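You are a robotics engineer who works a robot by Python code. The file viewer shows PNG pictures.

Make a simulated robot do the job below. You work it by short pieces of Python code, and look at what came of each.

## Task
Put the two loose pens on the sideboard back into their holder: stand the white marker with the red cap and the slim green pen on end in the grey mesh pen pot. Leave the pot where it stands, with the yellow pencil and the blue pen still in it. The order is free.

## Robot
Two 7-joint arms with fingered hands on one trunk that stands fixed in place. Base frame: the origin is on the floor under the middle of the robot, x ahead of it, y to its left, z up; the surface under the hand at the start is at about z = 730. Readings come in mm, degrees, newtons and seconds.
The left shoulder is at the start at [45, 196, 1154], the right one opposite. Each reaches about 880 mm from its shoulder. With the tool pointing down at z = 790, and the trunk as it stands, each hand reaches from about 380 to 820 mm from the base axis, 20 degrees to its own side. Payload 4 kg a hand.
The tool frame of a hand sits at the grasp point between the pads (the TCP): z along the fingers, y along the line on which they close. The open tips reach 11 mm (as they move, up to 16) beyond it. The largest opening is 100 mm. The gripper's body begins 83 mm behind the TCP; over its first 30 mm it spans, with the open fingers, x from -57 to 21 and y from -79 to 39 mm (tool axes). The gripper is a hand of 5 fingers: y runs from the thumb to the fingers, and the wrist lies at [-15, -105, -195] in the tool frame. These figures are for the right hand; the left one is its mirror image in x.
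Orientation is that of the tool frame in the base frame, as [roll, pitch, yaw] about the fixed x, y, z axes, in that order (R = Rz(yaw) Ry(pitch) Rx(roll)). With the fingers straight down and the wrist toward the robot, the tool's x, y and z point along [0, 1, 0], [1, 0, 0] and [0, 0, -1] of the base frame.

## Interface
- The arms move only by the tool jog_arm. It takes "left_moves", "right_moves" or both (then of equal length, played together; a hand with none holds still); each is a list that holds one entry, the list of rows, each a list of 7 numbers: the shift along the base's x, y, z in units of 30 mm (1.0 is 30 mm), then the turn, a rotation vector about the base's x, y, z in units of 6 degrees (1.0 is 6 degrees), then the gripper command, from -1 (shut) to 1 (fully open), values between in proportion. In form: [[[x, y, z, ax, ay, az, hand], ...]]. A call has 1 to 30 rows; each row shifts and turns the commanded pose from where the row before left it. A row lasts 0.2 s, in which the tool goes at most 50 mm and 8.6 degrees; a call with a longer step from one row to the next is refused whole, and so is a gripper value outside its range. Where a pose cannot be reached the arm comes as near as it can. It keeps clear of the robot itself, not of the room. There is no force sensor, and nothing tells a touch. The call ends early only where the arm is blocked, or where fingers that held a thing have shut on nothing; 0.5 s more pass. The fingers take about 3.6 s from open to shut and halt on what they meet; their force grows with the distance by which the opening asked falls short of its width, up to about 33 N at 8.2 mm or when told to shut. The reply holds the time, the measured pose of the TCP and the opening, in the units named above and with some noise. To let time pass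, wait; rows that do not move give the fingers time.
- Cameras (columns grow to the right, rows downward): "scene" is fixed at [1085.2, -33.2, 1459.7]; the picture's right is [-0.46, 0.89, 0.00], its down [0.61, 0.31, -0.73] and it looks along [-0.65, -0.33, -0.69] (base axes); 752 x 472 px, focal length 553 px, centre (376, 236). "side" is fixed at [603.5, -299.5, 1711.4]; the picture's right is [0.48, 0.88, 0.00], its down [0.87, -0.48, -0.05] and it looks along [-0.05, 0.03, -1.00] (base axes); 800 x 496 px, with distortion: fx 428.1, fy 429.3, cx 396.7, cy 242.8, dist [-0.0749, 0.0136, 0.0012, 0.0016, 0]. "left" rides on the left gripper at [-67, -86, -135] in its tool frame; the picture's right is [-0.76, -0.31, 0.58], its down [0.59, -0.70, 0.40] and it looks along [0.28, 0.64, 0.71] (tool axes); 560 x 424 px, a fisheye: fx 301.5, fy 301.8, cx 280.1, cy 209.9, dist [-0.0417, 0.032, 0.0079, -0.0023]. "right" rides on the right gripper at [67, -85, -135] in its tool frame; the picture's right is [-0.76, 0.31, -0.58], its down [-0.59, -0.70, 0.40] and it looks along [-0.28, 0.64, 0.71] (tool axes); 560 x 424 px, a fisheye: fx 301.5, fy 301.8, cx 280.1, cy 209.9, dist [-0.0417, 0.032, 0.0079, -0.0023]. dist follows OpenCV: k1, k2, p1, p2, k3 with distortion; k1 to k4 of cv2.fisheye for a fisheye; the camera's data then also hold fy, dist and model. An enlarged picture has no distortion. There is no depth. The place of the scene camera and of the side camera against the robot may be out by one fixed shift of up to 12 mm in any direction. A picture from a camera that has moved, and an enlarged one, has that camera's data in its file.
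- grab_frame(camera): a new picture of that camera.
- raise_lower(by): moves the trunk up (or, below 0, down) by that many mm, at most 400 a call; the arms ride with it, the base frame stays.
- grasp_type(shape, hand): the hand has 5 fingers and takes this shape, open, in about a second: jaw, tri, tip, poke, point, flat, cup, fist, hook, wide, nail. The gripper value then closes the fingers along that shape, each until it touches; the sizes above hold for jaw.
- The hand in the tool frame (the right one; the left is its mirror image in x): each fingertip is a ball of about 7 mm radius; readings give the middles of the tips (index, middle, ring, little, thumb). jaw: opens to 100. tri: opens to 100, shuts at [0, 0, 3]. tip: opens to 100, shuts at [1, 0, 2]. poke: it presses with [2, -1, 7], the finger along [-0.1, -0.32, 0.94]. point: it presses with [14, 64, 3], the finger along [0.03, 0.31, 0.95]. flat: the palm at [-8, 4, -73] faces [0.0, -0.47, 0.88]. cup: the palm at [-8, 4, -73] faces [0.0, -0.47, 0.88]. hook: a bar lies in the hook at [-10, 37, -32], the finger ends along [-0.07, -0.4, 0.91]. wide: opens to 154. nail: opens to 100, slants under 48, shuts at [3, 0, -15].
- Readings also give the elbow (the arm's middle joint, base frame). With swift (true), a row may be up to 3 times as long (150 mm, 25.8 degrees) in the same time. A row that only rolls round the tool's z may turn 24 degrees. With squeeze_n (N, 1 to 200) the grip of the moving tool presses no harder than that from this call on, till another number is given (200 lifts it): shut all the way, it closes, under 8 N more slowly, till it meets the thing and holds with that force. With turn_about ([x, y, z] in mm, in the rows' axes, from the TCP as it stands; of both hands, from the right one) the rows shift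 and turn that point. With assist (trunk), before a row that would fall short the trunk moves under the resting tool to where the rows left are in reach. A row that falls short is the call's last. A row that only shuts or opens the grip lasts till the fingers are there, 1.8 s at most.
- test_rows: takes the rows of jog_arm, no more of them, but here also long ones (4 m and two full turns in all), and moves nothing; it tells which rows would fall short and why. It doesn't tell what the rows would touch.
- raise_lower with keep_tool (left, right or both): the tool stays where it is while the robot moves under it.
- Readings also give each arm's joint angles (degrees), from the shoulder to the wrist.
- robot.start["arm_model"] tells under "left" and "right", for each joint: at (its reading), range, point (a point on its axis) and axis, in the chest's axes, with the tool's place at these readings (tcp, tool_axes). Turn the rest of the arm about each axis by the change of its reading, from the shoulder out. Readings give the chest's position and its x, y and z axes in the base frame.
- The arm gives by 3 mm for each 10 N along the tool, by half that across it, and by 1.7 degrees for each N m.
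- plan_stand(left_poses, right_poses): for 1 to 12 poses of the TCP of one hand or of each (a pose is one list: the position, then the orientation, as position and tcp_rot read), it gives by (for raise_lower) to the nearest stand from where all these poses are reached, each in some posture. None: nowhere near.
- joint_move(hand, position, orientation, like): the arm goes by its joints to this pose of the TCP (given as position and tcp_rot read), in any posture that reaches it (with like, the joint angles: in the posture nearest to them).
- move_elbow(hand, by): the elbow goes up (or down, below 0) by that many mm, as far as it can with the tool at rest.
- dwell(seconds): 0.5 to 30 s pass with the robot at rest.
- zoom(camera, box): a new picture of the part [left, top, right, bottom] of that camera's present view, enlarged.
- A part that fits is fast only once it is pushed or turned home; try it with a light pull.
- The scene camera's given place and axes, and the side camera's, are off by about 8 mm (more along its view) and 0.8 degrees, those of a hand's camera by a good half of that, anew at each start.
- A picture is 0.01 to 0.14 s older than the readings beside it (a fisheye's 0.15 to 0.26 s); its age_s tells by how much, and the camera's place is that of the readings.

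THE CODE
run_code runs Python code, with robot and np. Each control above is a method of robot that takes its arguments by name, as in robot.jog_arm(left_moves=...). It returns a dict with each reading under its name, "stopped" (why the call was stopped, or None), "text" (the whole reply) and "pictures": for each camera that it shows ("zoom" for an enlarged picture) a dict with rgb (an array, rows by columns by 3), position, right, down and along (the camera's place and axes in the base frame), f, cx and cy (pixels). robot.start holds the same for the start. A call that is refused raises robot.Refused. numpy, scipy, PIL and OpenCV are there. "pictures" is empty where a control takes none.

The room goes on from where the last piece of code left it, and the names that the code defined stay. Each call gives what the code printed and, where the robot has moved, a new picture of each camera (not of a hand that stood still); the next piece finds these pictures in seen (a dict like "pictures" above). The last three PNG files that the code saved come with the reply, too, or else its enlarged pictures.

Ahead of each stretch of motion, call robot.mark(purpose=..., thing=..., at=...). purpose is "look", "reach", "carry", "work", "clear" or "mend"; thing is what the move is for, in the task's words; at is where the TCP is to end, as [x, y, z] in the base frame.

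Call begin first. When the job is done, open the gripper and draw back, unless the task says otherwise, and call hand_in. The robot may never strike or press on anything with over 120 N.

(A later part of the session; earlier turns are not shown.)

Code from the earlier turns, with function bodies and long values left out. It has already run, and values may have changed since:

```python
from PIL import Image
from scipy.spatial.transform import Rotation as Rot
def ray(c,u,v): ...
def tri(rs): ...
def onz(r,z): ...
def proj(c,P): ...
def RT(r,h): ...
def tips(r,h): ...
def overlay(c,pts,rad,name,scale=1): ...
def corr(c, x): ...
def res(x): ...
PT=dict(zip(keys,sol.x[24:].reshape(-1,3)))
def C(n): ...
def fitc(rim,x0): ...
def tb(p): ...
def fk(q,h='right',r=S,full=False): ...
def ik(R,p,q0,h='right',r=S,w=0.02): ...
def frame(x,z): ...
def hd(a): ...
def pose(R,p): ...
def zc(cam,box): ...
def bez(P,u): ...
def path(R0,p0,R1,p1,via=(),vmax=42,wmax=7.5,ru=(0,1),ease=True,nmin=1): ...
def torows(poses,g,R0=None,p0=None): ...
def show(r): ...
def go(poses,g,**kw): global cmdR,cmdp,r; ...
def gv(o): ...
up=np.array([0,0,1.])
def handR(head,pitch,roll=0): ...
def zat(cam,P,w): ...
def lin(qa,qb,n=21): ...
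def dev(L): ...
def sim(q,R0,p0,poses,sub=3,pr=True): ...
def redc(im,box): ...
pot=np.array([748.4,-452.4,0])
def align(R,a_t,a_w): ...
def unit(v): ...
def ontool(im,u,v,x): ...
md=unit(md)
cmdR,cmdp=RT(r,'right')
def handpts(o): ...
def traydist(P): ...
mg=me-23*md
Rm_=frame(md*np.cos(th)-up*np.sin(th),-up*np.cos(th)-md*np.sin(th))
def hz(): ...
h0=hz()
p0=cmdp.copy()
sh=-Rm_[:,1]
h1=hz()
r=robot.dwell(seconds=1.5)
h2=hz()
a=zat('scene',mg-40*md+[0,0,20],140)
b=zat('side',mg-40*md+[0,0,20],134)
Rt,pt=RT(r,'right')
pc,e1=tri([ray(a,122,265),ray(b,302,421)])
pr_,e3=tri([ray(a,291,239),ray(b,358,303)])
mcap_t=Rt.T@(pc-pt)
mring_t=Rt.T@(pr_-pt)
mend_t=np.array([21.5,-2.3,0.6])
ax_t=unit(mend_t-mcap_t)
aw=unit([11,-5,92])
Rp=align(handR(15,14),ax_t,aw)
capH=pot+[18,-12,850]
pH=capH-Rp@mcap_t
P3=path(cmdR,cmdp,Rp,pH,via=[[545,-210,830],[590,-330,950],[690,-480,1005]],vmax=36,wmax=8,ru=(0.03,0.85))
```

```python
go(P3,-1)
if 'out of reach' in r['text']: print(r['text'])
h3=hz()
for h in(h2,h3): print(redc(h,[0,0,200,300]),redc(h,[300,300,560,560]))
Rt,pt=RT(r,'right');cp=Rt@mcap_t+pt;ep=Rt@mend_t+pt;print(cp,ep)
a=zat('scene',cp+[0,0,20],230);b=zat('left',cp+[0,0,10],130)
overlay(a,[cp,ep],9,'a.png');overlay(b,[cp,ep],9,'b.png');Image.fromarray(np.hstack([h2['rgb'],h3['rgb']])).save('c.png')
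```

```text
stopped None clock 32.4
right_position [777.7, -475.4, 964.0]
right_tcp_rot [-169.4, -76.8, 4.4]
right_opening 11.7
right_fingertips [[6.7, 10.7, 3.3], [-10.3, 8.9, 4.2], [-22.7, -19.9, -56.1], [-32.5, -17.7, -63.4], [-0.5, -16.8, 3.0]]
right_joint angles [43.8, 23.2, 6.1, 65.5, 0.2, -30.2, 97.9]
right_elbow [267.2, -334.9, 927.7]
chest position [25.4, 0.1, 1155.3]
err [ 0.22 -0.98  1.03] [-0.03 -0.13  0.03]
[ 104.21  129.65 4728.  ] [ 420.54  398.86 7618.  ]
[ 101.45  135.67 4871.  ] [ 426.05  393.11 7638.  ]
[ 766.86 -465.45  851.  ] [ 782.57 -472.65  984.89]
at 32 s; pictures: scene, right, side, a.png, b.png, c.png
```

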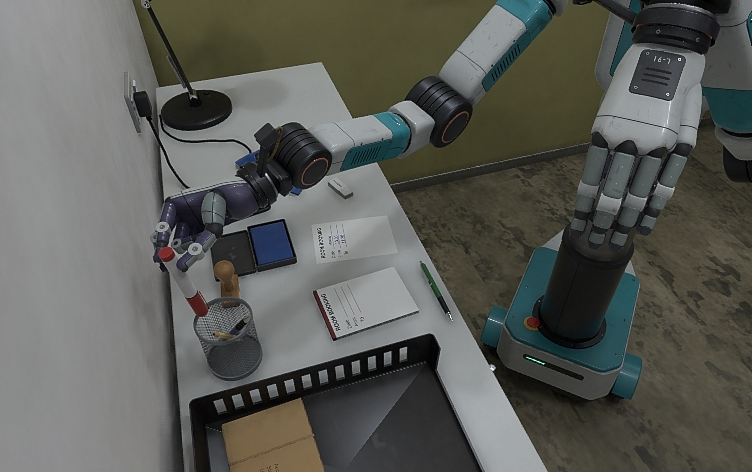

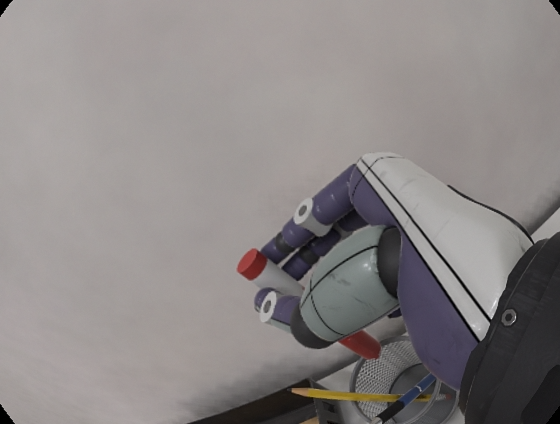

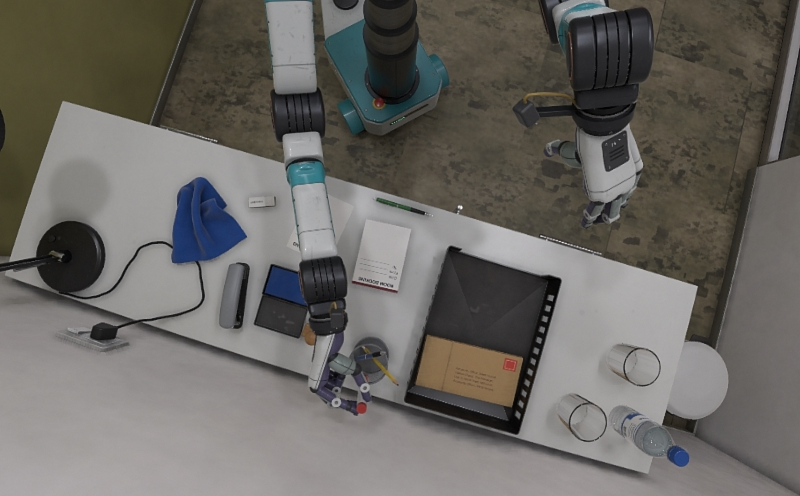

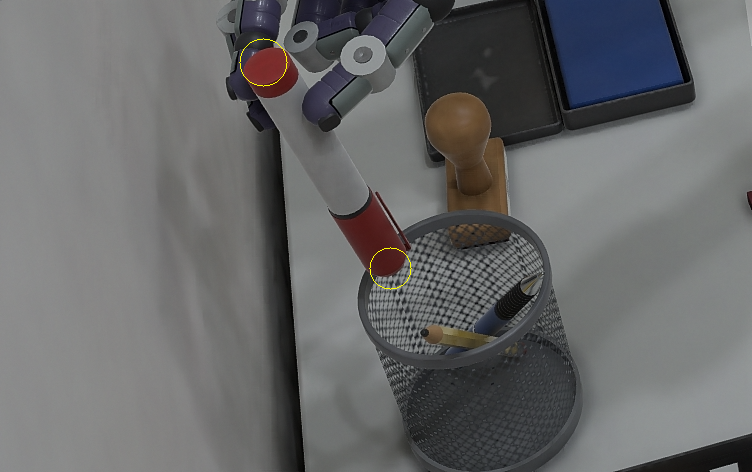

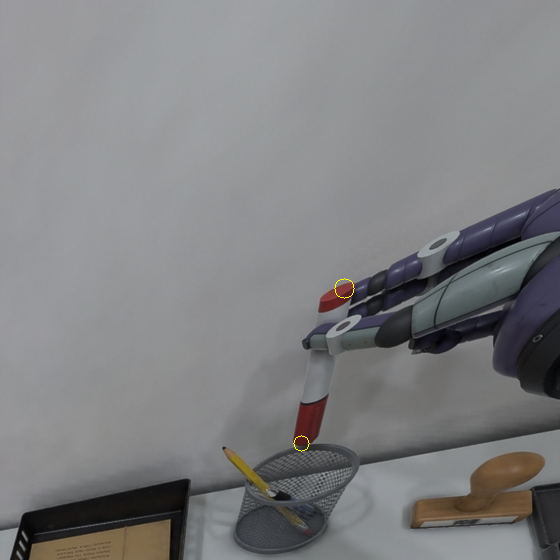

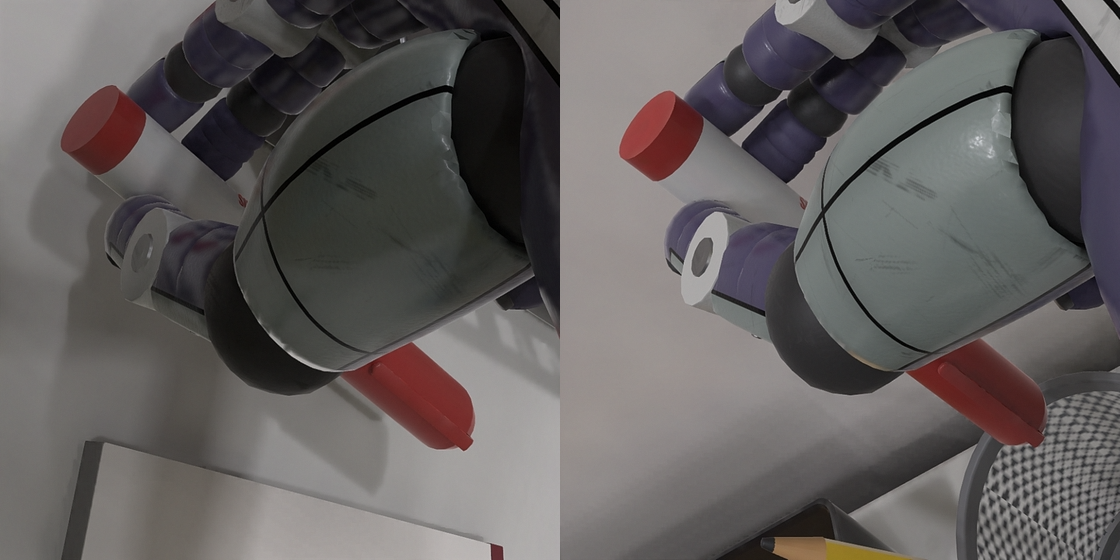

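```python
pc,e1=tri([ray(a,386,261),ray(h3,466,430),ray(b,305,440)]);print(pc-pot,e1)
s_=zat('side',cp+[0,0,20],134)
h4=zc('right',[300,290,470,424])
ring=[pot+[37.6*np.cos(t),37.6*np.sin(t),826] for t in np.linspace(0,2*np.pi,24)]
overlay(s_,ring+[pc],1,'b.png');overlay(h4,ring+[pc],1,'c.png')
a5=zat('scene',Rt@np.array([-30,0,-60])+pt,140)
overlay(a5,[Rt@np.array(c_)+pt for c_ in([-46,8,-46],[-47,8,-82],[-28,18,-35],[-32.5,-17.7,-63.4])],9,'a.png')
```

```text
[ 15.92 -14.52 851.99] [np.float64(1.8372672531214076), np.float64(3.1895978497220514), np.float64(1.5381969302115295)]
at 32 s; pictures: b.png, c.png, a.png
```

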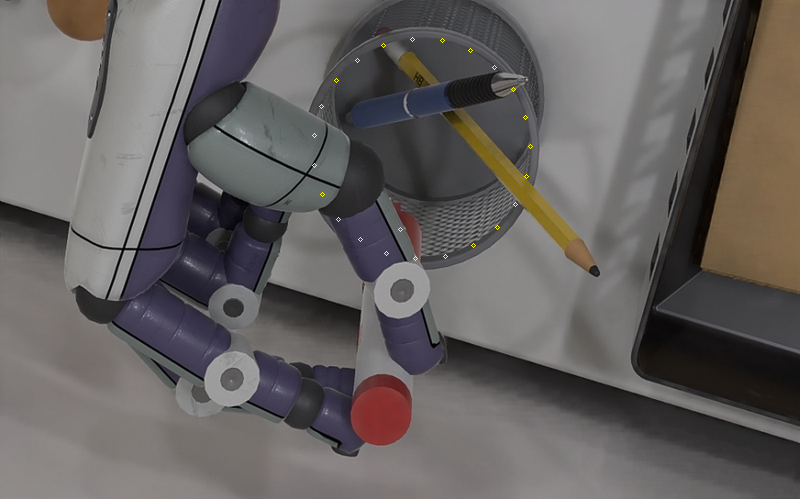

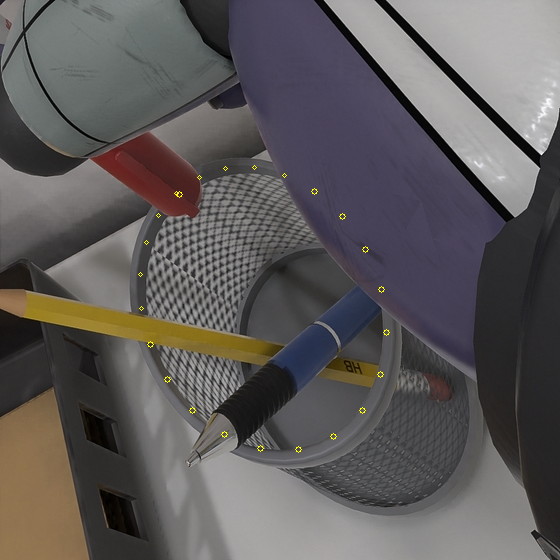

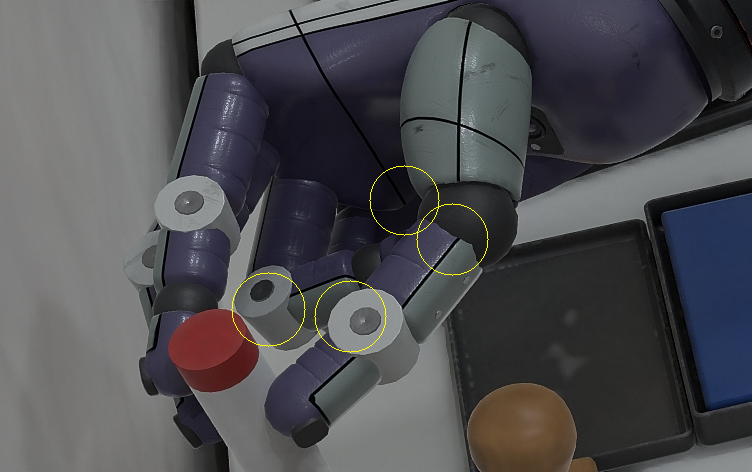

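```python
for nm,u,v,x in[('rPIP',233,307,-19),('iPIP',232,378,19),('mPIP',202,393,0),('tIP',402,290,9),('tMCP',350,178,3),('iMCP',103,297,13),('end',380,417,22)]: print(nm,ontool(s_,u,v,x))
pe,e2=tri([ray(a5,211,337),ray(s_,380,417)]);pc=pot+[15.3,-15.5,851.5]
mcap_t=Rt.T@(pc-pt);mend_t=Rt.T@(pe-pt);ax_t=unit(mend_t-mcap_t);print(mcap_t,mend_t,e2,np.linalg.norm(pe-pc))
def seg(a,b,r_,n=4): return [(np.array(a,float)+(np.array(b,float)-a)*k/(n-1),r_) for k in range(n)]
def handclosed(o):
    H=seg([7,7+o/2,3],[11,32+o/8,-35],8.5)+seg([-10,7+o/2,4],[-9,40+o/8,-38],8.5)+seg([0,-9-o/2,3],[0,-30-o/3,-14],9)+seg([0,-30-o/3,-14],[3,-32,-50],11)
    H+=seg([-27,20,-36],[-27,25,-80],10)+seg([-27,26,-36],[-25,-2,-33],9.5)+seg([-25,-2,-33],[-24,-17,-41],8)
    H+=seg([-45,10,-46],[-47,15,-82],10)+seg([-45,14,-46],[-38,-5,-42],9)+seg([-38,-5,-42],[-34,-16,-49],8)
    H+=seg([-46,15,-85],[-46,-35,-125],12)+seg([-44,-15,-85],[-44,-55,-115],12)+[(np.array([-15,-60,-145.]),42),(np.array([-15,-105,-195.]),55)]
    return H
def dseg(P,a,b):
    d=b-a;return np.linalg.norm(P-(a+d*np.clip((P-a)@d/(d@d),0,1)))
blue=(pot+[-8,-35,737],PT['blue_tip']);penc=(PT['eraser'],PT['pencil_tip'])
def clear(R,p,H,extra=()):
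    W=[(R@c_+p,rr) for c_,rr in H]
    def dp(P): return np.hypot(np.hypot(*(P-pot)[:2])-39.4,max(0,P[2]-825.5))-2
    return np.array([min(dp(P)-rr for P,rr in W),min(np.linalg.norm(P-[649.5,-536.3,791])-16.5-rr for P,rr in W),min(dseg(P,*blue)-5.5-rr for P,rr in W),min(dseg(P,*penc)-3.8-rr for P,rr in W)]+[min(dseg(P,e_[0],e_[1])-e_[2]-rr for P,rr in W) for e_ in extra])
for head in(15,25,35):
  for ld in(-30,-45):
    for zb in(758,750,742):
        aw2=unit(hd(ld)*np.tan(np.radians(10))+up);R2=align(handR(head,17),ax_t,aw2)
        capF=pot+hd(ld)*25.5+[0,0,826]-aw2*(826-zb)/aw2[2];p2=capF-R2@mcap_t
        print(head,ld,zb,(capF-pot).round(0),p2.round(0),clear(R2,p2,handclosed(28)),clear(R2,p2,seg(mcap_t,mend_t,9.2,30)))
```

```text
rPIP [-19.    16.68 -38.04]
iPIP [ 19.    17.59 -36.37]
mPIP [  0.    34.09 -32.18]
tIP [  9.   -30.25 -16.93]
tMCP [  3.   -41.43 -49.93]
iMCP [ 13.    27.79 -77.52]
end [22.   -3.91  1.01]
[-112.58   -6.08   14.02] [20.94 -4.17  1.16] [np.float64(0.6360267259294585), np.float64(0.6360267259296923)] 134.158638797536
15 -30 758 [ 12.  -7. 758.] [ 775. -474.  870.] [ 0.73 41.14 27.27 24.68] [  2.67 111.28   6.72  12.06]
15 -30 750 [ 10.  -6. 750.] [ 774. -473.  862.] [-4.67 35.11 21.93 20.73] [  2.58 111.29   6.73  12.05]
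15 -30 742 [  9.  -5. 742.] [ 773. -473.  854.] [-10.27  29.6   16.59  16.81] [  2.59 111.29   6.76  12.05]
15 -45 758 [ 10. -10. 758.] [ 770. -481.  869.] [ 3.41 33.73 32.04 32.33] [  2.67 106.88   3.91  12.65]
15 -45 750 [  9.  -9. 750.] [ 769. -480.  861.] [-3.39 27.74 26.52 28.04] [  2.58 106.88   3.95  12.65]
15 -45 742 [  8.  -8. 742.] [ 768. -479.  853.] [-8.72 22.34 20.99 23.79] [  2.59 106.89   3.9   12.64]
25 -30 758 [ 12.  -7. 758.] [ 776. -474.  869.] [ 2.99 36.21 30.3  26.83] [  2.67 111.28   6.72  12.06]
25 -30 750 [ 10.  -6. 750.] [ 775. -474.  861.] [-3.91 29.53 24.98 22.83] [  2.58 111.29   6.73  12.05]
25 -30 742 [  9.  -5. 742.] [ 774. -473.  853.] [-10.87  23.26  19.66  18.85] [  2.59 111.29   6.76  12.05]
25 -45 758 [ 10. -10. 758.] [ 771. -481.  869.] [ 4.64 28.82 35.55 34.44] [  2.67 106.88   3.91  12.65]
25 -45 750 [  9.  -9. 750.] [ 770. -480.  861.] [-1.98 22.08 30.09 30.12] [  2.58 106.88   3.95  12.65]
25 -45 742 [  8.  -8. 742.] [ 769. -479.  853.] [-4.45 15.81 24.64 25.82] [  2.59 106.89   3.9   12.64]
35 -30 758 [ 12.  -7. 758.] [ 777. -474.  869.] [ 4.17 31.02 34.45 29.31] [  2.67 111.28   6.72  12.06]
35 -30 750 [ 10.  -6. 750.] [ 776. -474.  861.] [-2.97 23.52 29.19 25.28] [  2.58 111.29   6.73  12.05]
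35 -30 742 [  9.  -5. 742.] [ 775. -473.  853.] [-6.58 16.23 23.95 21.27] [  2.59 111.29   6.76  12.05]
35 -45 758 [ 10. -10. 758.] [ 772. -481.  869.] [ 6.09 24.02 39.96 36.87] [  2.67 106.88   3.91  12.65]
35 -45 750 [  9.  -9. 750.] [ 771. -480.  861.] [ 1.02 16.39 34.57 32.53] [  2.58 106.88   3.95  12.65]
35 -45 742 [  8.  -8. 742.] [ 770. -479.  853.] [-2.51  8.96 29.21 28.2 ] [  2.59 106.89   3.9   12.64]
at 32 s; pictures: none, as the robot has not moved
```

```python
off=pt-cmdp
ld=-42;zb=757
aw2=unit(hd(ld)*np.tan(np.radians(10))+up);R2=align(handR(22,17),ax_t,aw2)
capF=pot+hd(ld)*25.5+[0,0,826]-aw2*(826-zb)/aw2[2]
PC=path(cmdR,pc,R2,capF,via=[pot+[14.5,-9,835],pot+[13,-11,800]],vmax=17)
P6=[(R,cp_-R@mcap_t-off) for R,cp_ in PC]
for R,p in P6: print((R@mcap_t+p+off-pot).round(1),clear(R,p+off,handclosed(12)),clear(R,p+off,seg(mcap_t+ax_t*5,mend_t,9.6,30)))
robot.mark(purpose='carry',thing='white marker with the red cap',at=[float(v) for v in P6[-1][1]])
go(P6,-1)
h5=hz()
for h in(h3,h5): print(redc(h,[0,0,200,300]),redc(h,[300,300,560,560]))
Rt,pt=RT(r,'right');cp=Rt@mcap_t+pt;ep=Rt@mend_t+pt;print(cp-pot,ep-pot)
a=zat('scene',pot+[0,0,815],200);b=zat('side',pot+[0,0,830],134)
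overlay(a,[cp,ep],9,'a.png');overlay(b,[cp,ep],9,'b.png');Image.fromarray(np.hstack([h3['rgb'],h5['rgb']])).save('c.png')
```

```text
[ 15.  -13.7 845.6] [ 86.91 119.78  95.66  81.27] [ 19.54 120.85  38.73  29.84]
[ 14.4 -11.8 833.5] [ 74.18 107.12  87.37  72.15] [ 12.32 116.82  30.9   23.35]
[ 13.7 -10.7 818.2] [58.43 91.38 78.39 62.3 ] [  9.15 112.36  22.37  17.08]
[ 12.8 -10.2 802.9] [43.01 75.94 65.94 54.69] [  7.68 109.14  14.82  12.65]
[ 11.9  -9.9 787.6] [28.18 60.95 54.54 48.5 ] [  5.9  107.47   8.51  10.4 ]
[ 11.   -9.5 772.3] [14.74 45.95 44.68 42.4 ] [  4.15 107.37   4.47  10.68]
[ 10.3  -9.2 762.1] [ 7.34 36.01 39.2  38.38] [  2.81 107.4    3.86  11.71]
[  9.9  -8.9 757. ] [ 3.19 31.19 36.5  36.38] [  2.18 107.41   4.1   12.22]
stopped None clock 34.6
right_position [772.2, -480.7, 867.4]
right_tcp_rot [-142.8, -76.9, -16.1]
right_opening 11.7
right_fingertips [[6.7, 10.7, 3.3], [-10.3, 8.9, 4.2], [-22.7, -19.9, -56.1], [-32.5, -17.7, -63.4], [-0.5, -16.8, 3.0]]
right_joint angles [42.0, 28.8, -4.2, 50.4, 21.0, -12.9, 94.5]
right_elbow [252.4, -357.5, 931.3]
chest position [25.4, 0.1, 1155.1]
err [ 0.84 -1.9   0.11] [-0.36  0.33 -0.32]
[ 101.45  135.67 4871.  ] [ 426.05  393.11 7638.  ]
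[ 101.34  136.04 4886.  ] [ 424.28  388.23 6802.  ]
[  9.99 -10.45 756.05] [ 27.98 -25.32 888.16]
at 35 s; pictures: scene, right, side, a.png, b.png, c.png
```

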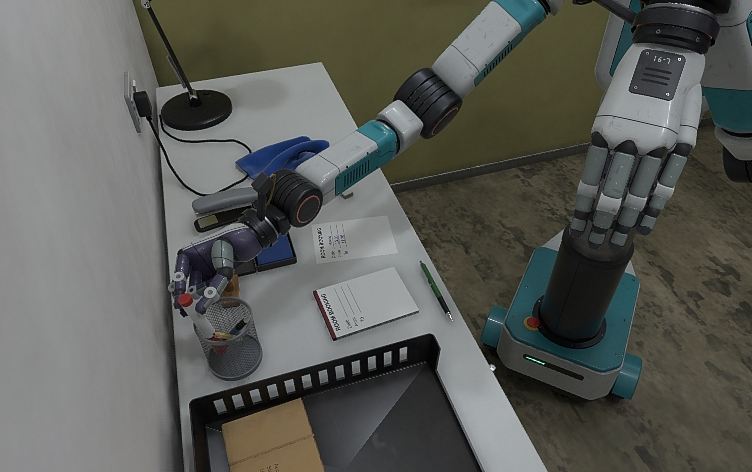

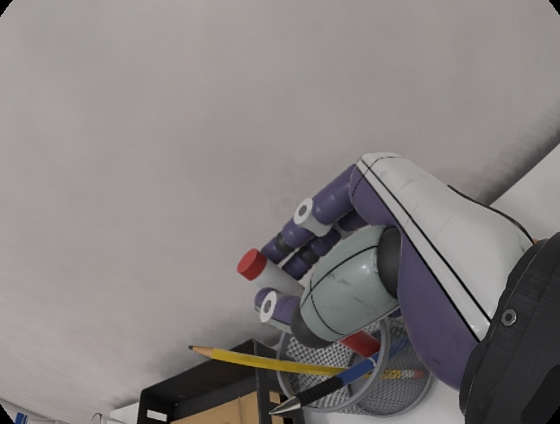

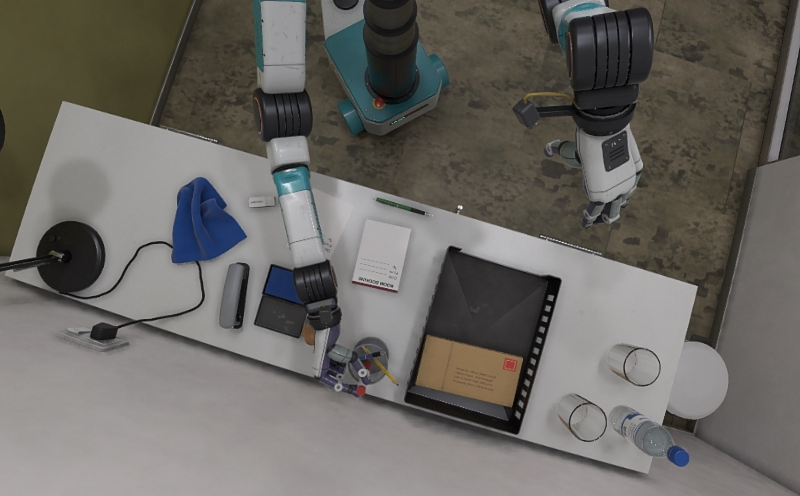

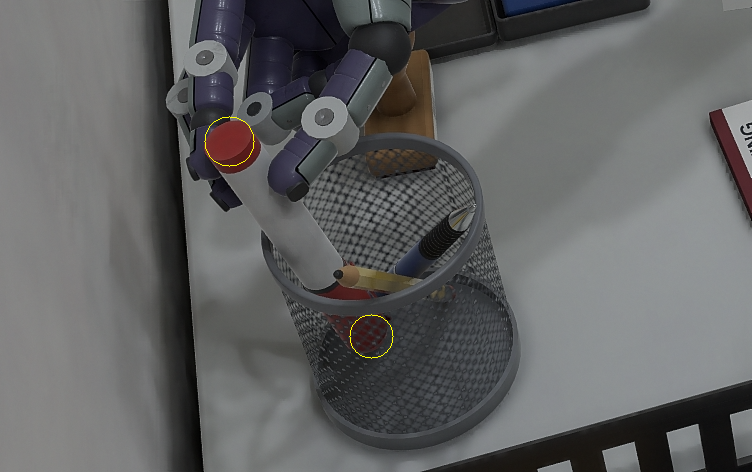

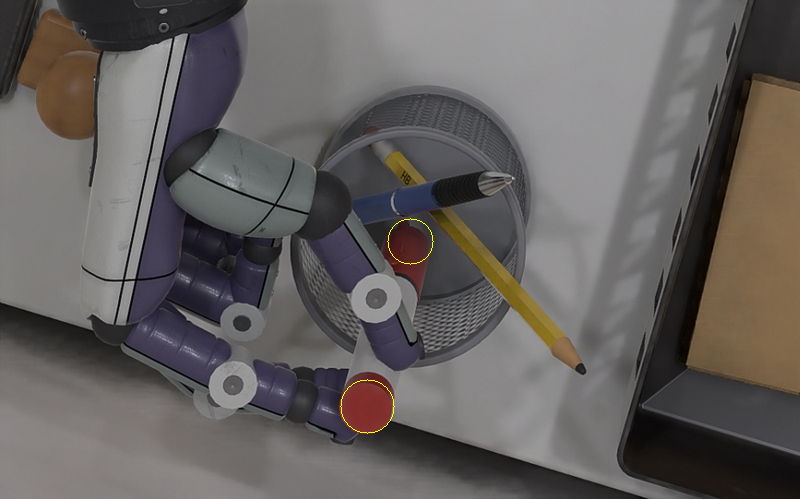

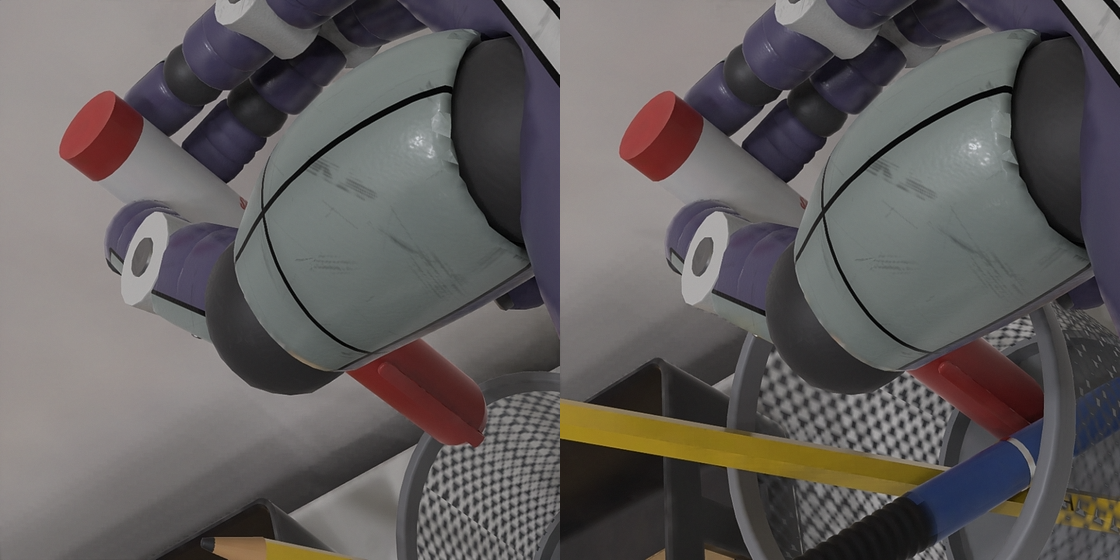

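```python
robot.mark(purpose='clear',thing='white marker with the red cap',at=[735,-482,920])
go([(cmdR,cmdp)],gv(30))
a=zat('scene',pot+[0,0,815],200);b=zat('side',pot+[0,0,830],134);c=zc('right',[230,230,450,424])
for n_,im in zip('abc',(a,b,c)): Image.fromarray(im['rgb']).save(n_+'.png')
```

```text
stopped None clock 36.3
right_position [772.8, -480.1, 868.1]
right_tcp_rot [-140.9, -77.2, -17.4]
right_opening 28.9
right_fingertips [[8.6, 21.8, 3.9], [-9.2, 22.5, 3.9], [-22.8, -16.6, -41.5], [-33.1, -17.3, -51.1], [-0.3, -23.0, 2.7]]
right_joint angles [42.0, 29.4, -5.6, 50.2, 22.8, -12.0, 94.4]
right_elbow [248.8, -364.3, 931.9]
chest position [25.4, 0.1, 1155.1]
err [ 1.44 -1.3   0.81] [-0.04 -0.08  0.23]
at 36 s; pictures: scene, right, side, a.png, b.png, c.png
```

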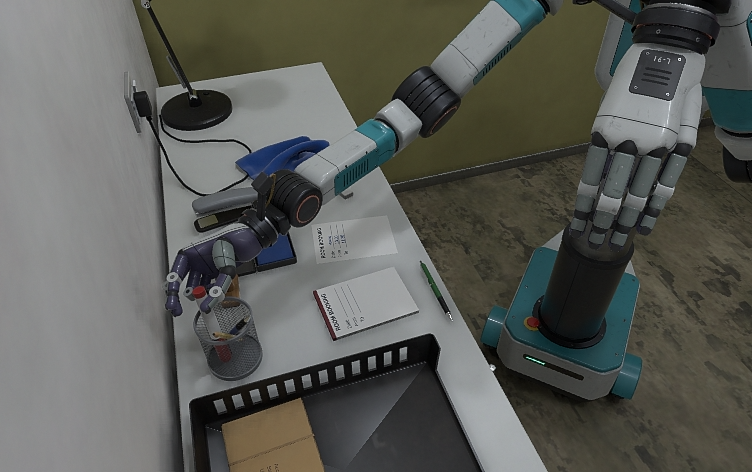

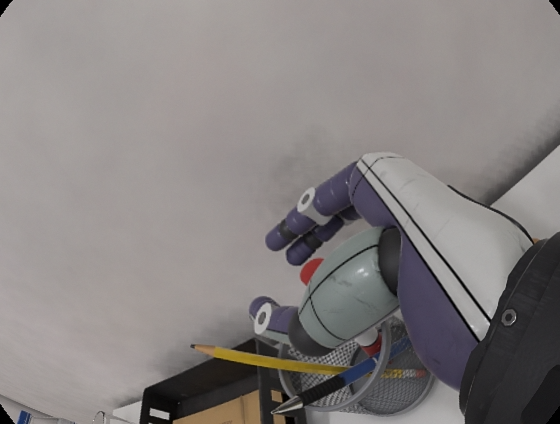

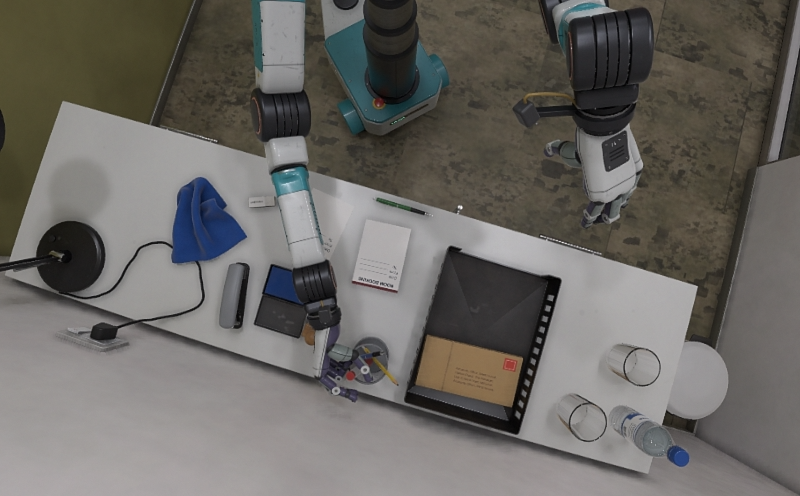

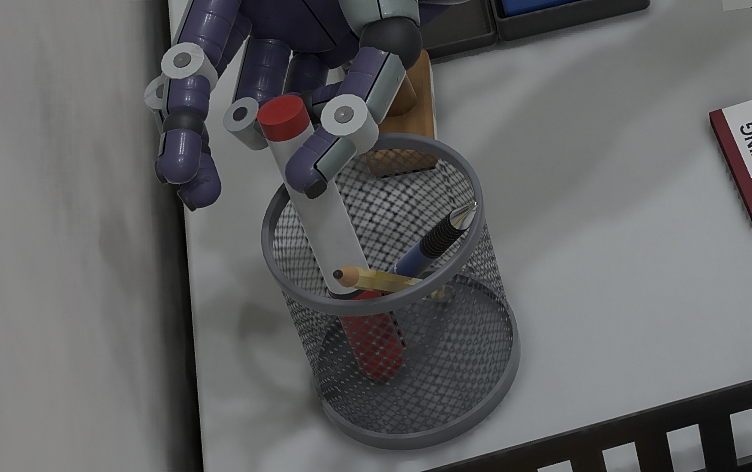

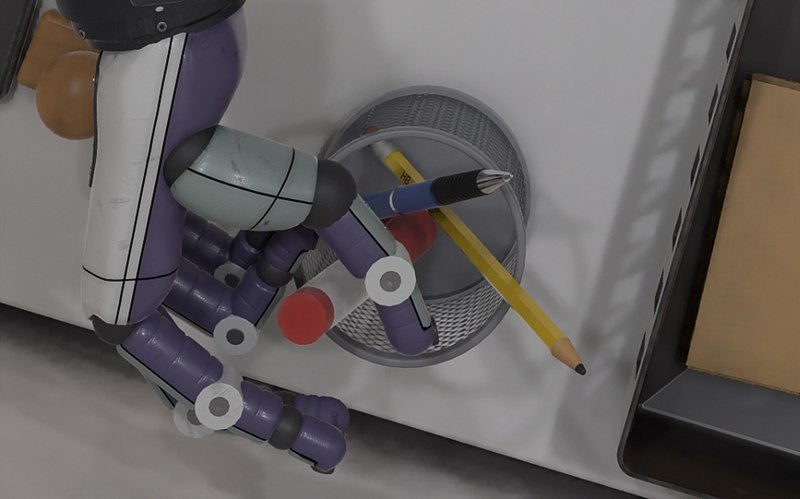

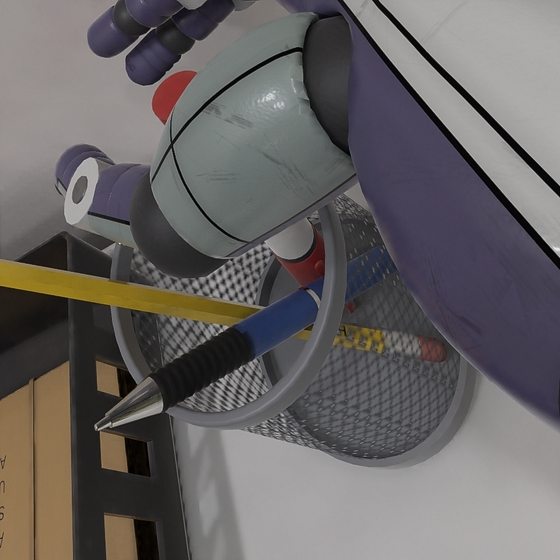

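```python
Rt,pt=RT(r,'right')
mt,e1=tri([ray(a,281,111),ray(b,304,318)]);mb,e2=tri([ray(a,383,363),ray(b,415,228)]);print(mt-pot,e1,mb-pot,e2,np.linalg.norm(mt-mb),Rt.T@(mt-pt))
mk=(mb,mt-8*unit(mt-mb),9.2)
for dz in(0,10,20,30,40,50,60,70): print(dz,clear(Rt,pt+[0,0,dz],handclosed(29),[mk]),clear(Rt,pt+[-0.25*dz,-0.15*dz,dz],handclosed(29),[mk]))
gs=zat('side',PT['g_ring']+[8,8,0],134);gc=zat('scene',PT['g_ring']+[8,8,0],126)
overlay(gs,[PT['g_tip'],PT['g_btn']],1,'a.png');overlay(gc,[PT['g_tip'],PT['g_btn']],1,'b.png')
```

```text
[ -2.77 -34.37 867.3 ] [np.float64(0.1583648516351336), np.float64(0.15836485163516645)] [  9.57  -9.49 737.48] [np.float64(0.01574025290003554), np.float64(0.015740252900101923)] 132.7522937533501 [ -6.09  -3.36 -27.11]
0 [ 2.86 31.14 32.79 31.21 -6.93] [ 2.86 31.14 32.79 31.21 -6.93]
10 [10.79 39.65 38.64 36.14 -8.38] [12.56 38.32 39.66 38.33 -5.5 ]
20 [18.4  48.52 45.33 41.2  -4.19] [21.38 46.26 47.28 45.67  0.35]
30 [27.1  57.64 52.83 46.35  3.98] [30.83 54.11 55.6  53.18  9.03]
40 [36.3  66.82 60.89 51.58 10.3 ] [40.62 62.23 64.41 60.79 18.6 ]
50 [45.77 75.82 69.36 56.93 16.14] [50.6  70.77 73.57 68.48 27.94]
60 [55.4  84.98 78.14 63.02 22.92] [60.69 79.65 82.97 76.24 36.06]
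70 [65.12 94.27 87.13 69.88 30.79] [70.84 88.78 92.56 84.35 44.45]
at 36 s; pictures: a.png, b.png
```

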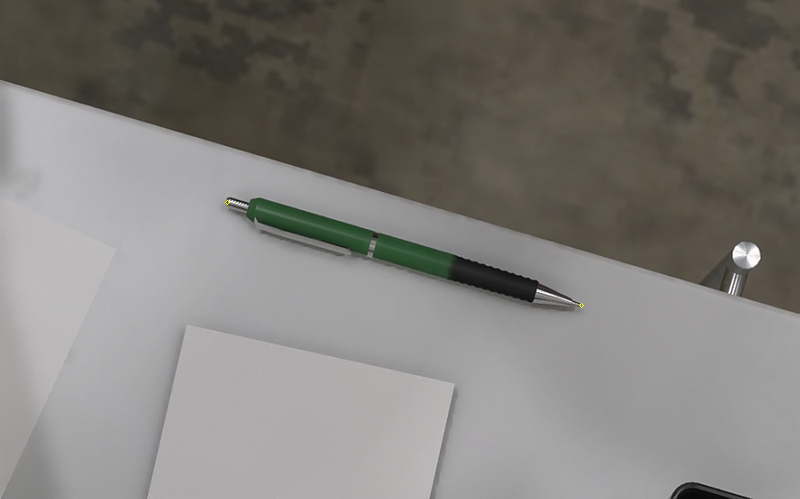

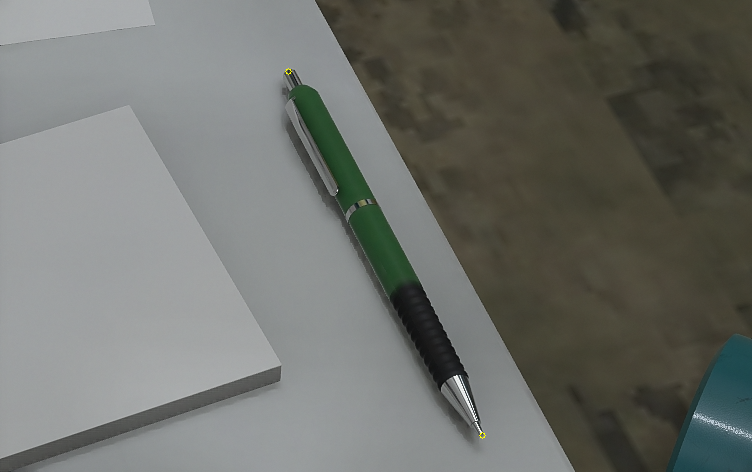

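```python
gb=onz(ray(gs,226,201.7),735.7);gt=onz(ray(gs,581,305.5),735.7);gd=unit(gt-gb);print(gb,gt,np.linalg.norm(gt-gb),onz(ray(gs,495,280.3),735.7),onz(ray(gc,430,335),735.7))
print(tri([ray(gs,535,292),ray(gc,455,385)]),tri([ray(gs,452,267.5),ray(gc,405,294)]))
gg=gb+109*gd;print(gg,tb(gg))
th=np.radians(3)
Rg=frame(gd*np.cos(th)-up*np.sin(th),-up*np.cos(th)-gd*np.sin(th))
pgg=gg-Rg@np.array([0,-0.5,3.3]);phg=pgg+[0,0,25]
P7=path(cmdR,cmdp,Rg,phg,via=[cmdp+[-62,-24,75],[600,-380,950],[520,-207,860]],vmax=42,wmax=8,ru=(0.13,0.9))
for R,p in P7: print(p.round(0),clear(R,p+off,handclosed(29),[mk]),round(min(traydist(R@c_+p)-rr for c_,rr in handclosed(29))))
print(robot.test_rows(right_moves=[torows(P7+[(Rg,pgg)],gv(20))])['text'])
q=sim(np.array(r['right_joint angles']),cmdR,cmdp,P7+[(Rg,pgg)])
```

```text
[ 439.5  -281.11  735.7 ] [ 539.68 -180.62  735.7 ] 141.89683702335373 [ 515.45 -204.9   735.7 ] [ 513.89 -205.7   735.7 ]
(array([ 526.6 , -193.39,  735.05]), [np.float64(0.14240685396075511), np.float64(0.14240685396078848)]) (array([ 503.35, -217.21,  735.79]), [np.float64(0.2059445686070092), np.float64(0.20594456860689575)])
[ 516.45 -203.91  735.7 ] [146.66  21.39 735.7 ]
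[ 760. -481.  879.] [17.89 36.61 42.04 44.73  4.22] 120
[ 735. -477.  899.] [42.6  50.58 57.89 69.78 11.93] 145
[ 713. -466.  910.] [62.66 73.21 65.61 88.7  28.83] 158
[ 689. -449.  917.] [ 71.14  91.37  76.83 100.23  51.72] 165
[ 666. -426.  919.] [ 80.34 113.52  83.9  114.74  78.33] 167
[ 642. -400.  918.] [ 93.88 135.83  94.6  131.94 107.8 ] 165
[ 619. -372.  911.] [112.72 156.86 109.46 152.   139.38] 158
[ 598. -341.  901.] [135.89 178.95 130.64 175.24 169.93] 147
[ 578. -311.  887.] [160.94 202.1  156.09 200.27 196.88] 133
[ 560. -281.  870.] [184.69 224.72 181.49 225.45 222.94] 117
[ 544. -255.  850.] [202.82 246.37 199.99 242.86 247.78] 100
[ 532. -232.  827.] [219.59 265.6  217.4  257.64 269.67] 82
[ 523. -215.  803.] [233.44 280.82 232.38 268.55 285.47] 73
[ 518. -206.  778.] [242.94 288.15 244.18 274.18 293.69] 66
[ 517. -204.  764.] [244.86 289.24 248.22 274.07 294.56] 64
every row is in reach
right fingertips at the last pose, as now bent (base frame): [[540.0, -214.0, 736.0], [527.0, -227.0, 737.0], [491.0, -208.0, 783.0], [484.0, -215.0, 793.0], [501.0, -189.0, 737.0]]
[ 760. -481.  879.] [ 39.  30.  -2.  56.  21. -16.  96.] 0.0 dq 6.0 elb [ 237. -365.  923.] wr [ 542. -455.  913.]
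[ 735. -477.  899.] [ 33.  30.   2.  69.  18. -23.  98.] 0.0 dq 12.0 elb [ 210. -370.  906.] wr [ 517. -451.  934.]
[ 713. -466.  910.] [ 29.  34.   1.  78.  19. -33.  97.] 0.0 dq 10.0 elb [ 191. -389.  908.] wr [ 498. -445.  966.]
[ 689. -449.  917.] [ 27.  38.  -0.  87.  19. -43.  96.] 0.0 dq 10.0 elb [ 175. -405.  912.] wr [ 481. -431.  993.]
[ 666. -426.  919.] [ 25.  40.  -2.  95.  19. -53.  95.] 0.0 dq 9.0 elb [ 163. -417.  918.] wr [ 466. -411. 1015.]
[ 642. -400.  918.] [ 24.  42.  -5. 101.  19. -62.  94.] 0.0 dq 9.0 elb [ 157. -426.  923.] wr [ 453. -384. 1032.]
[ 619. -372.  911.] [ 24.  44.  -8. 107.  18. -71.  93.] 0.0 dq 9.0 elb [ 157. -430.  927.] wr [ 443. -352. 1044.]
[ 598. -341.  901.] [ 26.  44. -13. 112.  17. -79.  91.] 0.0 dq 9.0 elb [ 162. -429.  928.] wr [ 435. -318. 1050.]
[ 578. -311.  887.] [ 28.  43. -18. 115.  15. -88.  89.] 0.0 dq 8.0 elb [ 173. -422.  927.] wr [ 430. -281. 1051.]
[ 560. -281.  870.] [ 30.  41. -24. 116.  13. -95.  87.] 0.0 dq 8.0 elb [ 186. -410.  924.] wr [ 428. -244. 1045.]
[ 544. -255.  850.] [  33.   38.  -30.  116.   11. -102.   85.] 0.0 dq 6.0 elb [ 200. -395.  919.] wr [ 430. -207. 1035.]
[ 532. -232.  827.] [  35.   35.  -36.  113.    9. -107.   82.] 0.0 dq 6.0 elb [ 214. -377.  914.] wr [ 435. -174. 1019.]
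[ 523. -215.  803.] [  37.   32.  -42.  109.    7. -110.   79.] 0.0 dq 5.0 elb [ 226. -360.  911.] wr [ 444. -145.  998.]
[ 518. -206.  778.] [  36.   31.  -43.  108.    5. -108.   81.] 0.0 dq 2.0 elb [ 220. -353.  902.] wr [ 440. -135.  973.]
[ 517. -204.  764.] [  35.   30.  -44.  107.    5. -106.   81.] 0.0 dq 2.0 elb [ 216. -352.  898.] wr [ 439. -133.  959.]
[ 517. -204.  739.] [  33.   30.  -45.  104.    3. -103.   82.] 0.0 dq 3.0 elb [ 209. -349.  893.] wr [ 439. -133.  934.]
at 36 s; pictures: scene, side
```

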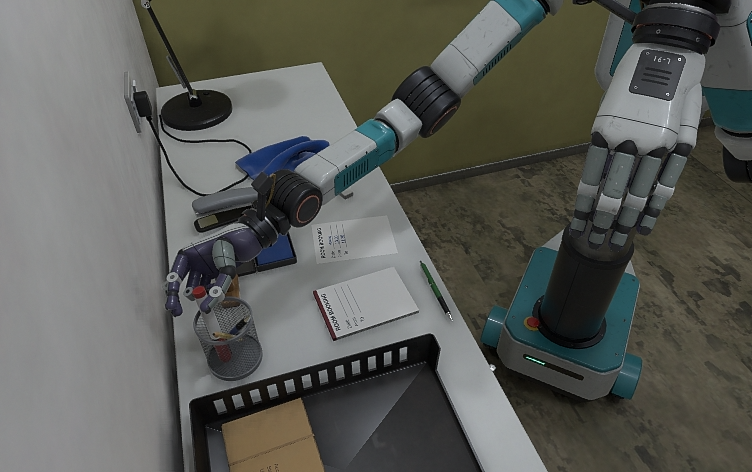

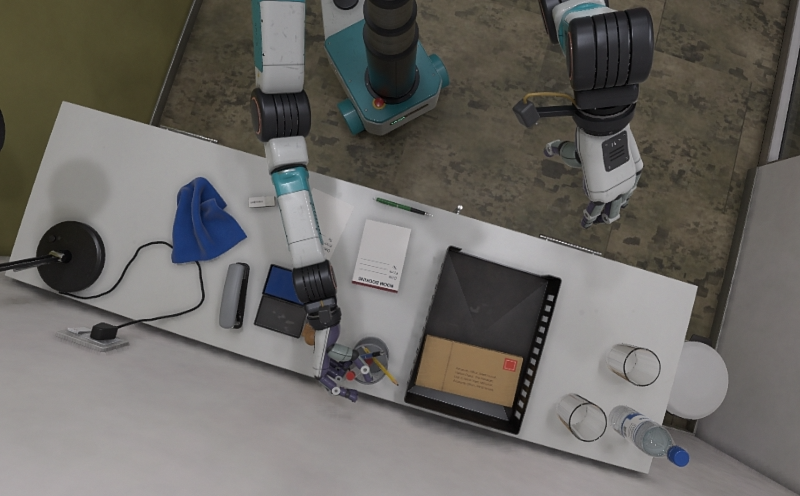

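```python
via=[cmdp+[-48,-36,88],[600,-380,945],[520,-207,850]]
fine=path(cmdR,cmdp,Rg,phg,via=via,vmax=6,wmax=8,ru=(0.13,0.9),ease=False)[:14]
cl=[clear(R,p+off,handclosed(29),[mk])[4] for R,p in fine];print(np.round(cl,1))
assert min(cl[2:])>2
P7=path(cmdR,cmdp,Rg,phg,via=via,vmax=40,wmax=8,ru=(0.13,0.9))
robot.mark(purpose='reach',thing='slim green pen',at=[float(v) for v in pgg])
go(P7,[gv(30)]*5+[gv(21)]*(len(P7)-5))
if 'out of reach' in r['text']: print(r['text'])
T=tips(r,'right');print(T)
a=zat('scene',pot+[0,0,815],200);b=zat('side',pot+[0,0,830],134);c=zat('right',gg+[0,0,12],200)
PA,PB=a,b
Image.fromarray(a['rgb']).save('a.png');Image.fromarray(b['rgb']).save('b.png');overlay(c,list(T[[0,1,4]])+[gt,gg],5,'c.png')
```

```text
[-3.5 -0.6  3.5  8.4 13.2 13.8 14.9 16.5 18.7 21.3 24.2 27.5 30.9 34.5]
stopped None clock 39.8
right_position [517.0, -205.3, 764.2]
right_tcp_rot [179.7, 3.1, 45.0]
right_opening 21.2
right_fingertips [[9.8, 18.0, 3.6], [-8.6, 16.4, 4.3], [-25.0, -16.0, -40.6], [-33.4, -16.0, -48.5], [0.1, -17.9, 1.7]]
right_joint angles [35.4, 31.2, -45.5, 106.5, 5.4, -106.1, 82.4]
right_elbow [217.1, -356.5, 901.9]
chest position [25.2, 0.2, 1155.7]
err [ 0.07 -1.16  0.2 ] [-0.28 -0.14 -0.07]
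[[ 536.53 -211.26  760.17]
 [ 522.38 -223.15  760.46]
 [ 489.43 -209.94  806.01]
 [ 483.78 -215.54  814.35]
 [ 504.35 -192.65  762.4 ]]
at 40 s; pictures: scene, right, side, a.png, b.png, c.png
```

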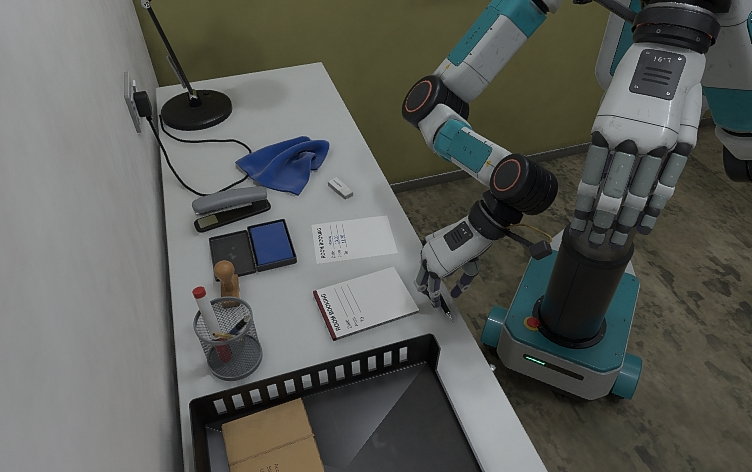

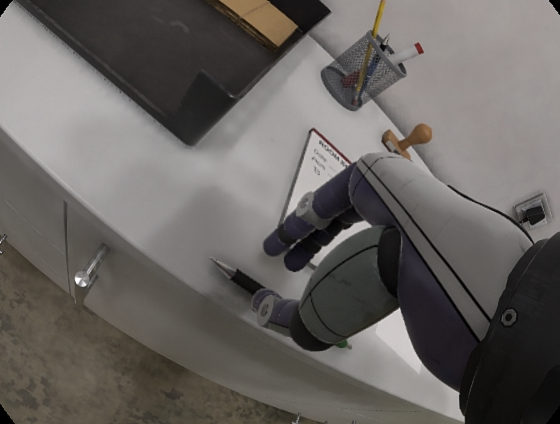

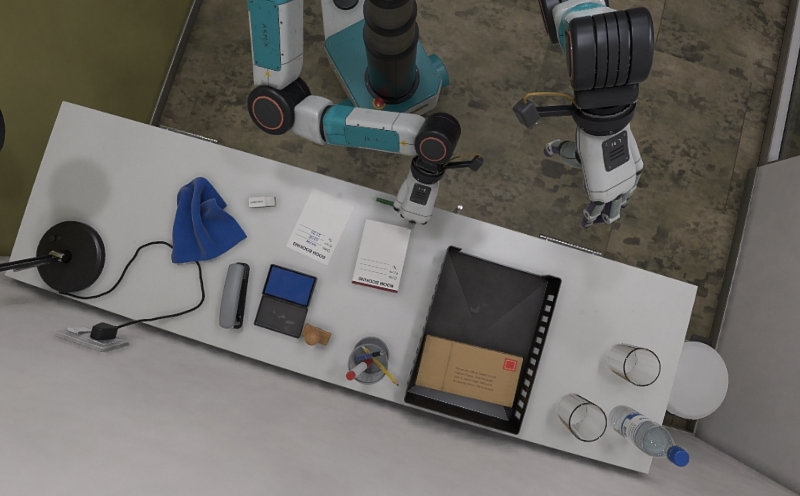

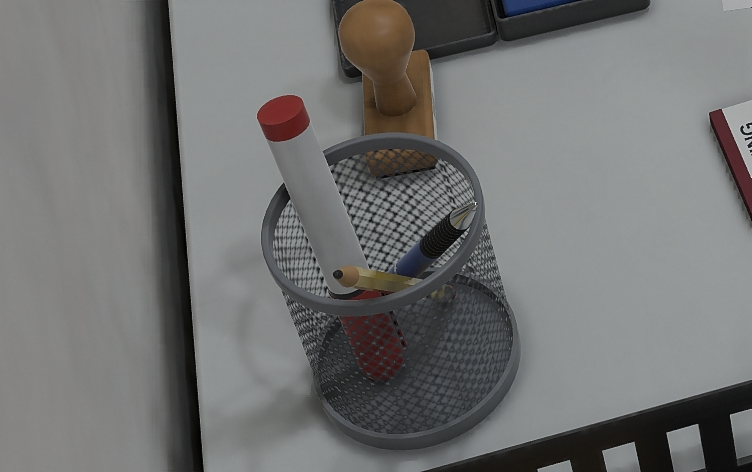

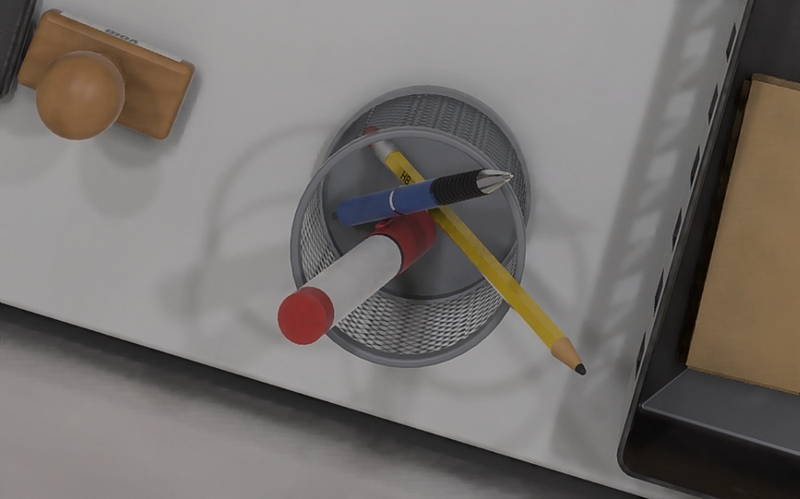

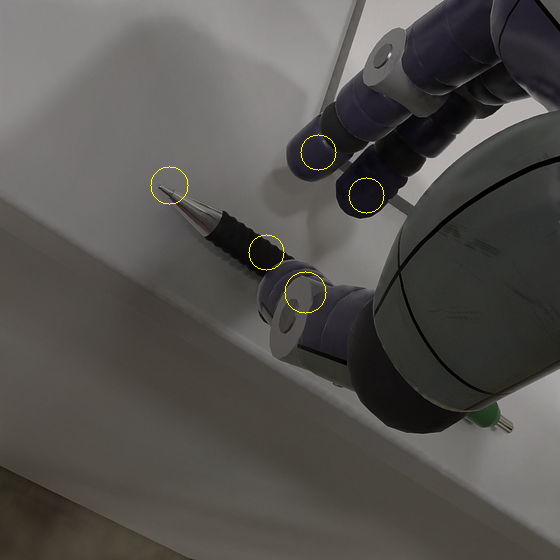

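```python
off=RT(r,'right')[1]-cmdp
Rg2=Rg@Rot.from_rotvec([np.radians(-1.5),0,0]).as_matrix()
print('thumb/finger height',(Rg2@[0,-10,2.7])[2],(Rg2@[9,10,3.3])[2],(Rg2@[-9,10,4])[2])
gg=gb+108*gd;gg[2]=736.0
pgg=gg-Rg2@np.array([0,-1.0,3.3])-off*[1,1,0]-[0,0,0.5]
P8=path(cmdR,cmdp,Rg2,pgg,vmax=10)
go(P8+[(Rg2,pgg)]*2,[gv(21)]*len(P8)+[-1,-1],squeeze_n=7.5)
T=tips(r,'right');print(T)
g0=hz();a=zat('scene',gg+[0,0,10],126)
Image.fromarray(a['rgb']).save('a.png');Image.fromarray(g0['rgb']).save('c.png')
```

```text
thumb/finger height -2.9567865263565847 -3.5039610559559664 -3.2607149741310173
stopped None clock 43.7
right_position [516.5, -205.2, 741.8]
right_tcp_rot [178.8, 3.0, 45.0]
right_opening 4.1
right_fingertips [[8.1, 6.1, 2.1], [-9.6, 4.4, 4.0], [-23.5, -18.2, -48.0], [-32.0, -17.2, -56.0], [-0.6, -12.3, 2.9]]
right_joint angles [33.7, 30.8, -46.7, 104.4, 2.8, -103.1, 83.8]
right_elbow [213.2, -352.4, 898.2]
chest position [25.1, 0.5, 1155.7]
err [ 0.05 -1.21  2.98] [ 0.21  0.21 -0.11]
[[ 526.49 -203.9   739.41]
 [ 512.75 -215.29  738.4 ]
 [ 488.09 -206.46  790.57]
 [ 482.97 -212.75  799.03]
 [ 507.31 -197.09  738.68]]
at 44 s; pictures: scene, right, side, a.png, c.png
```

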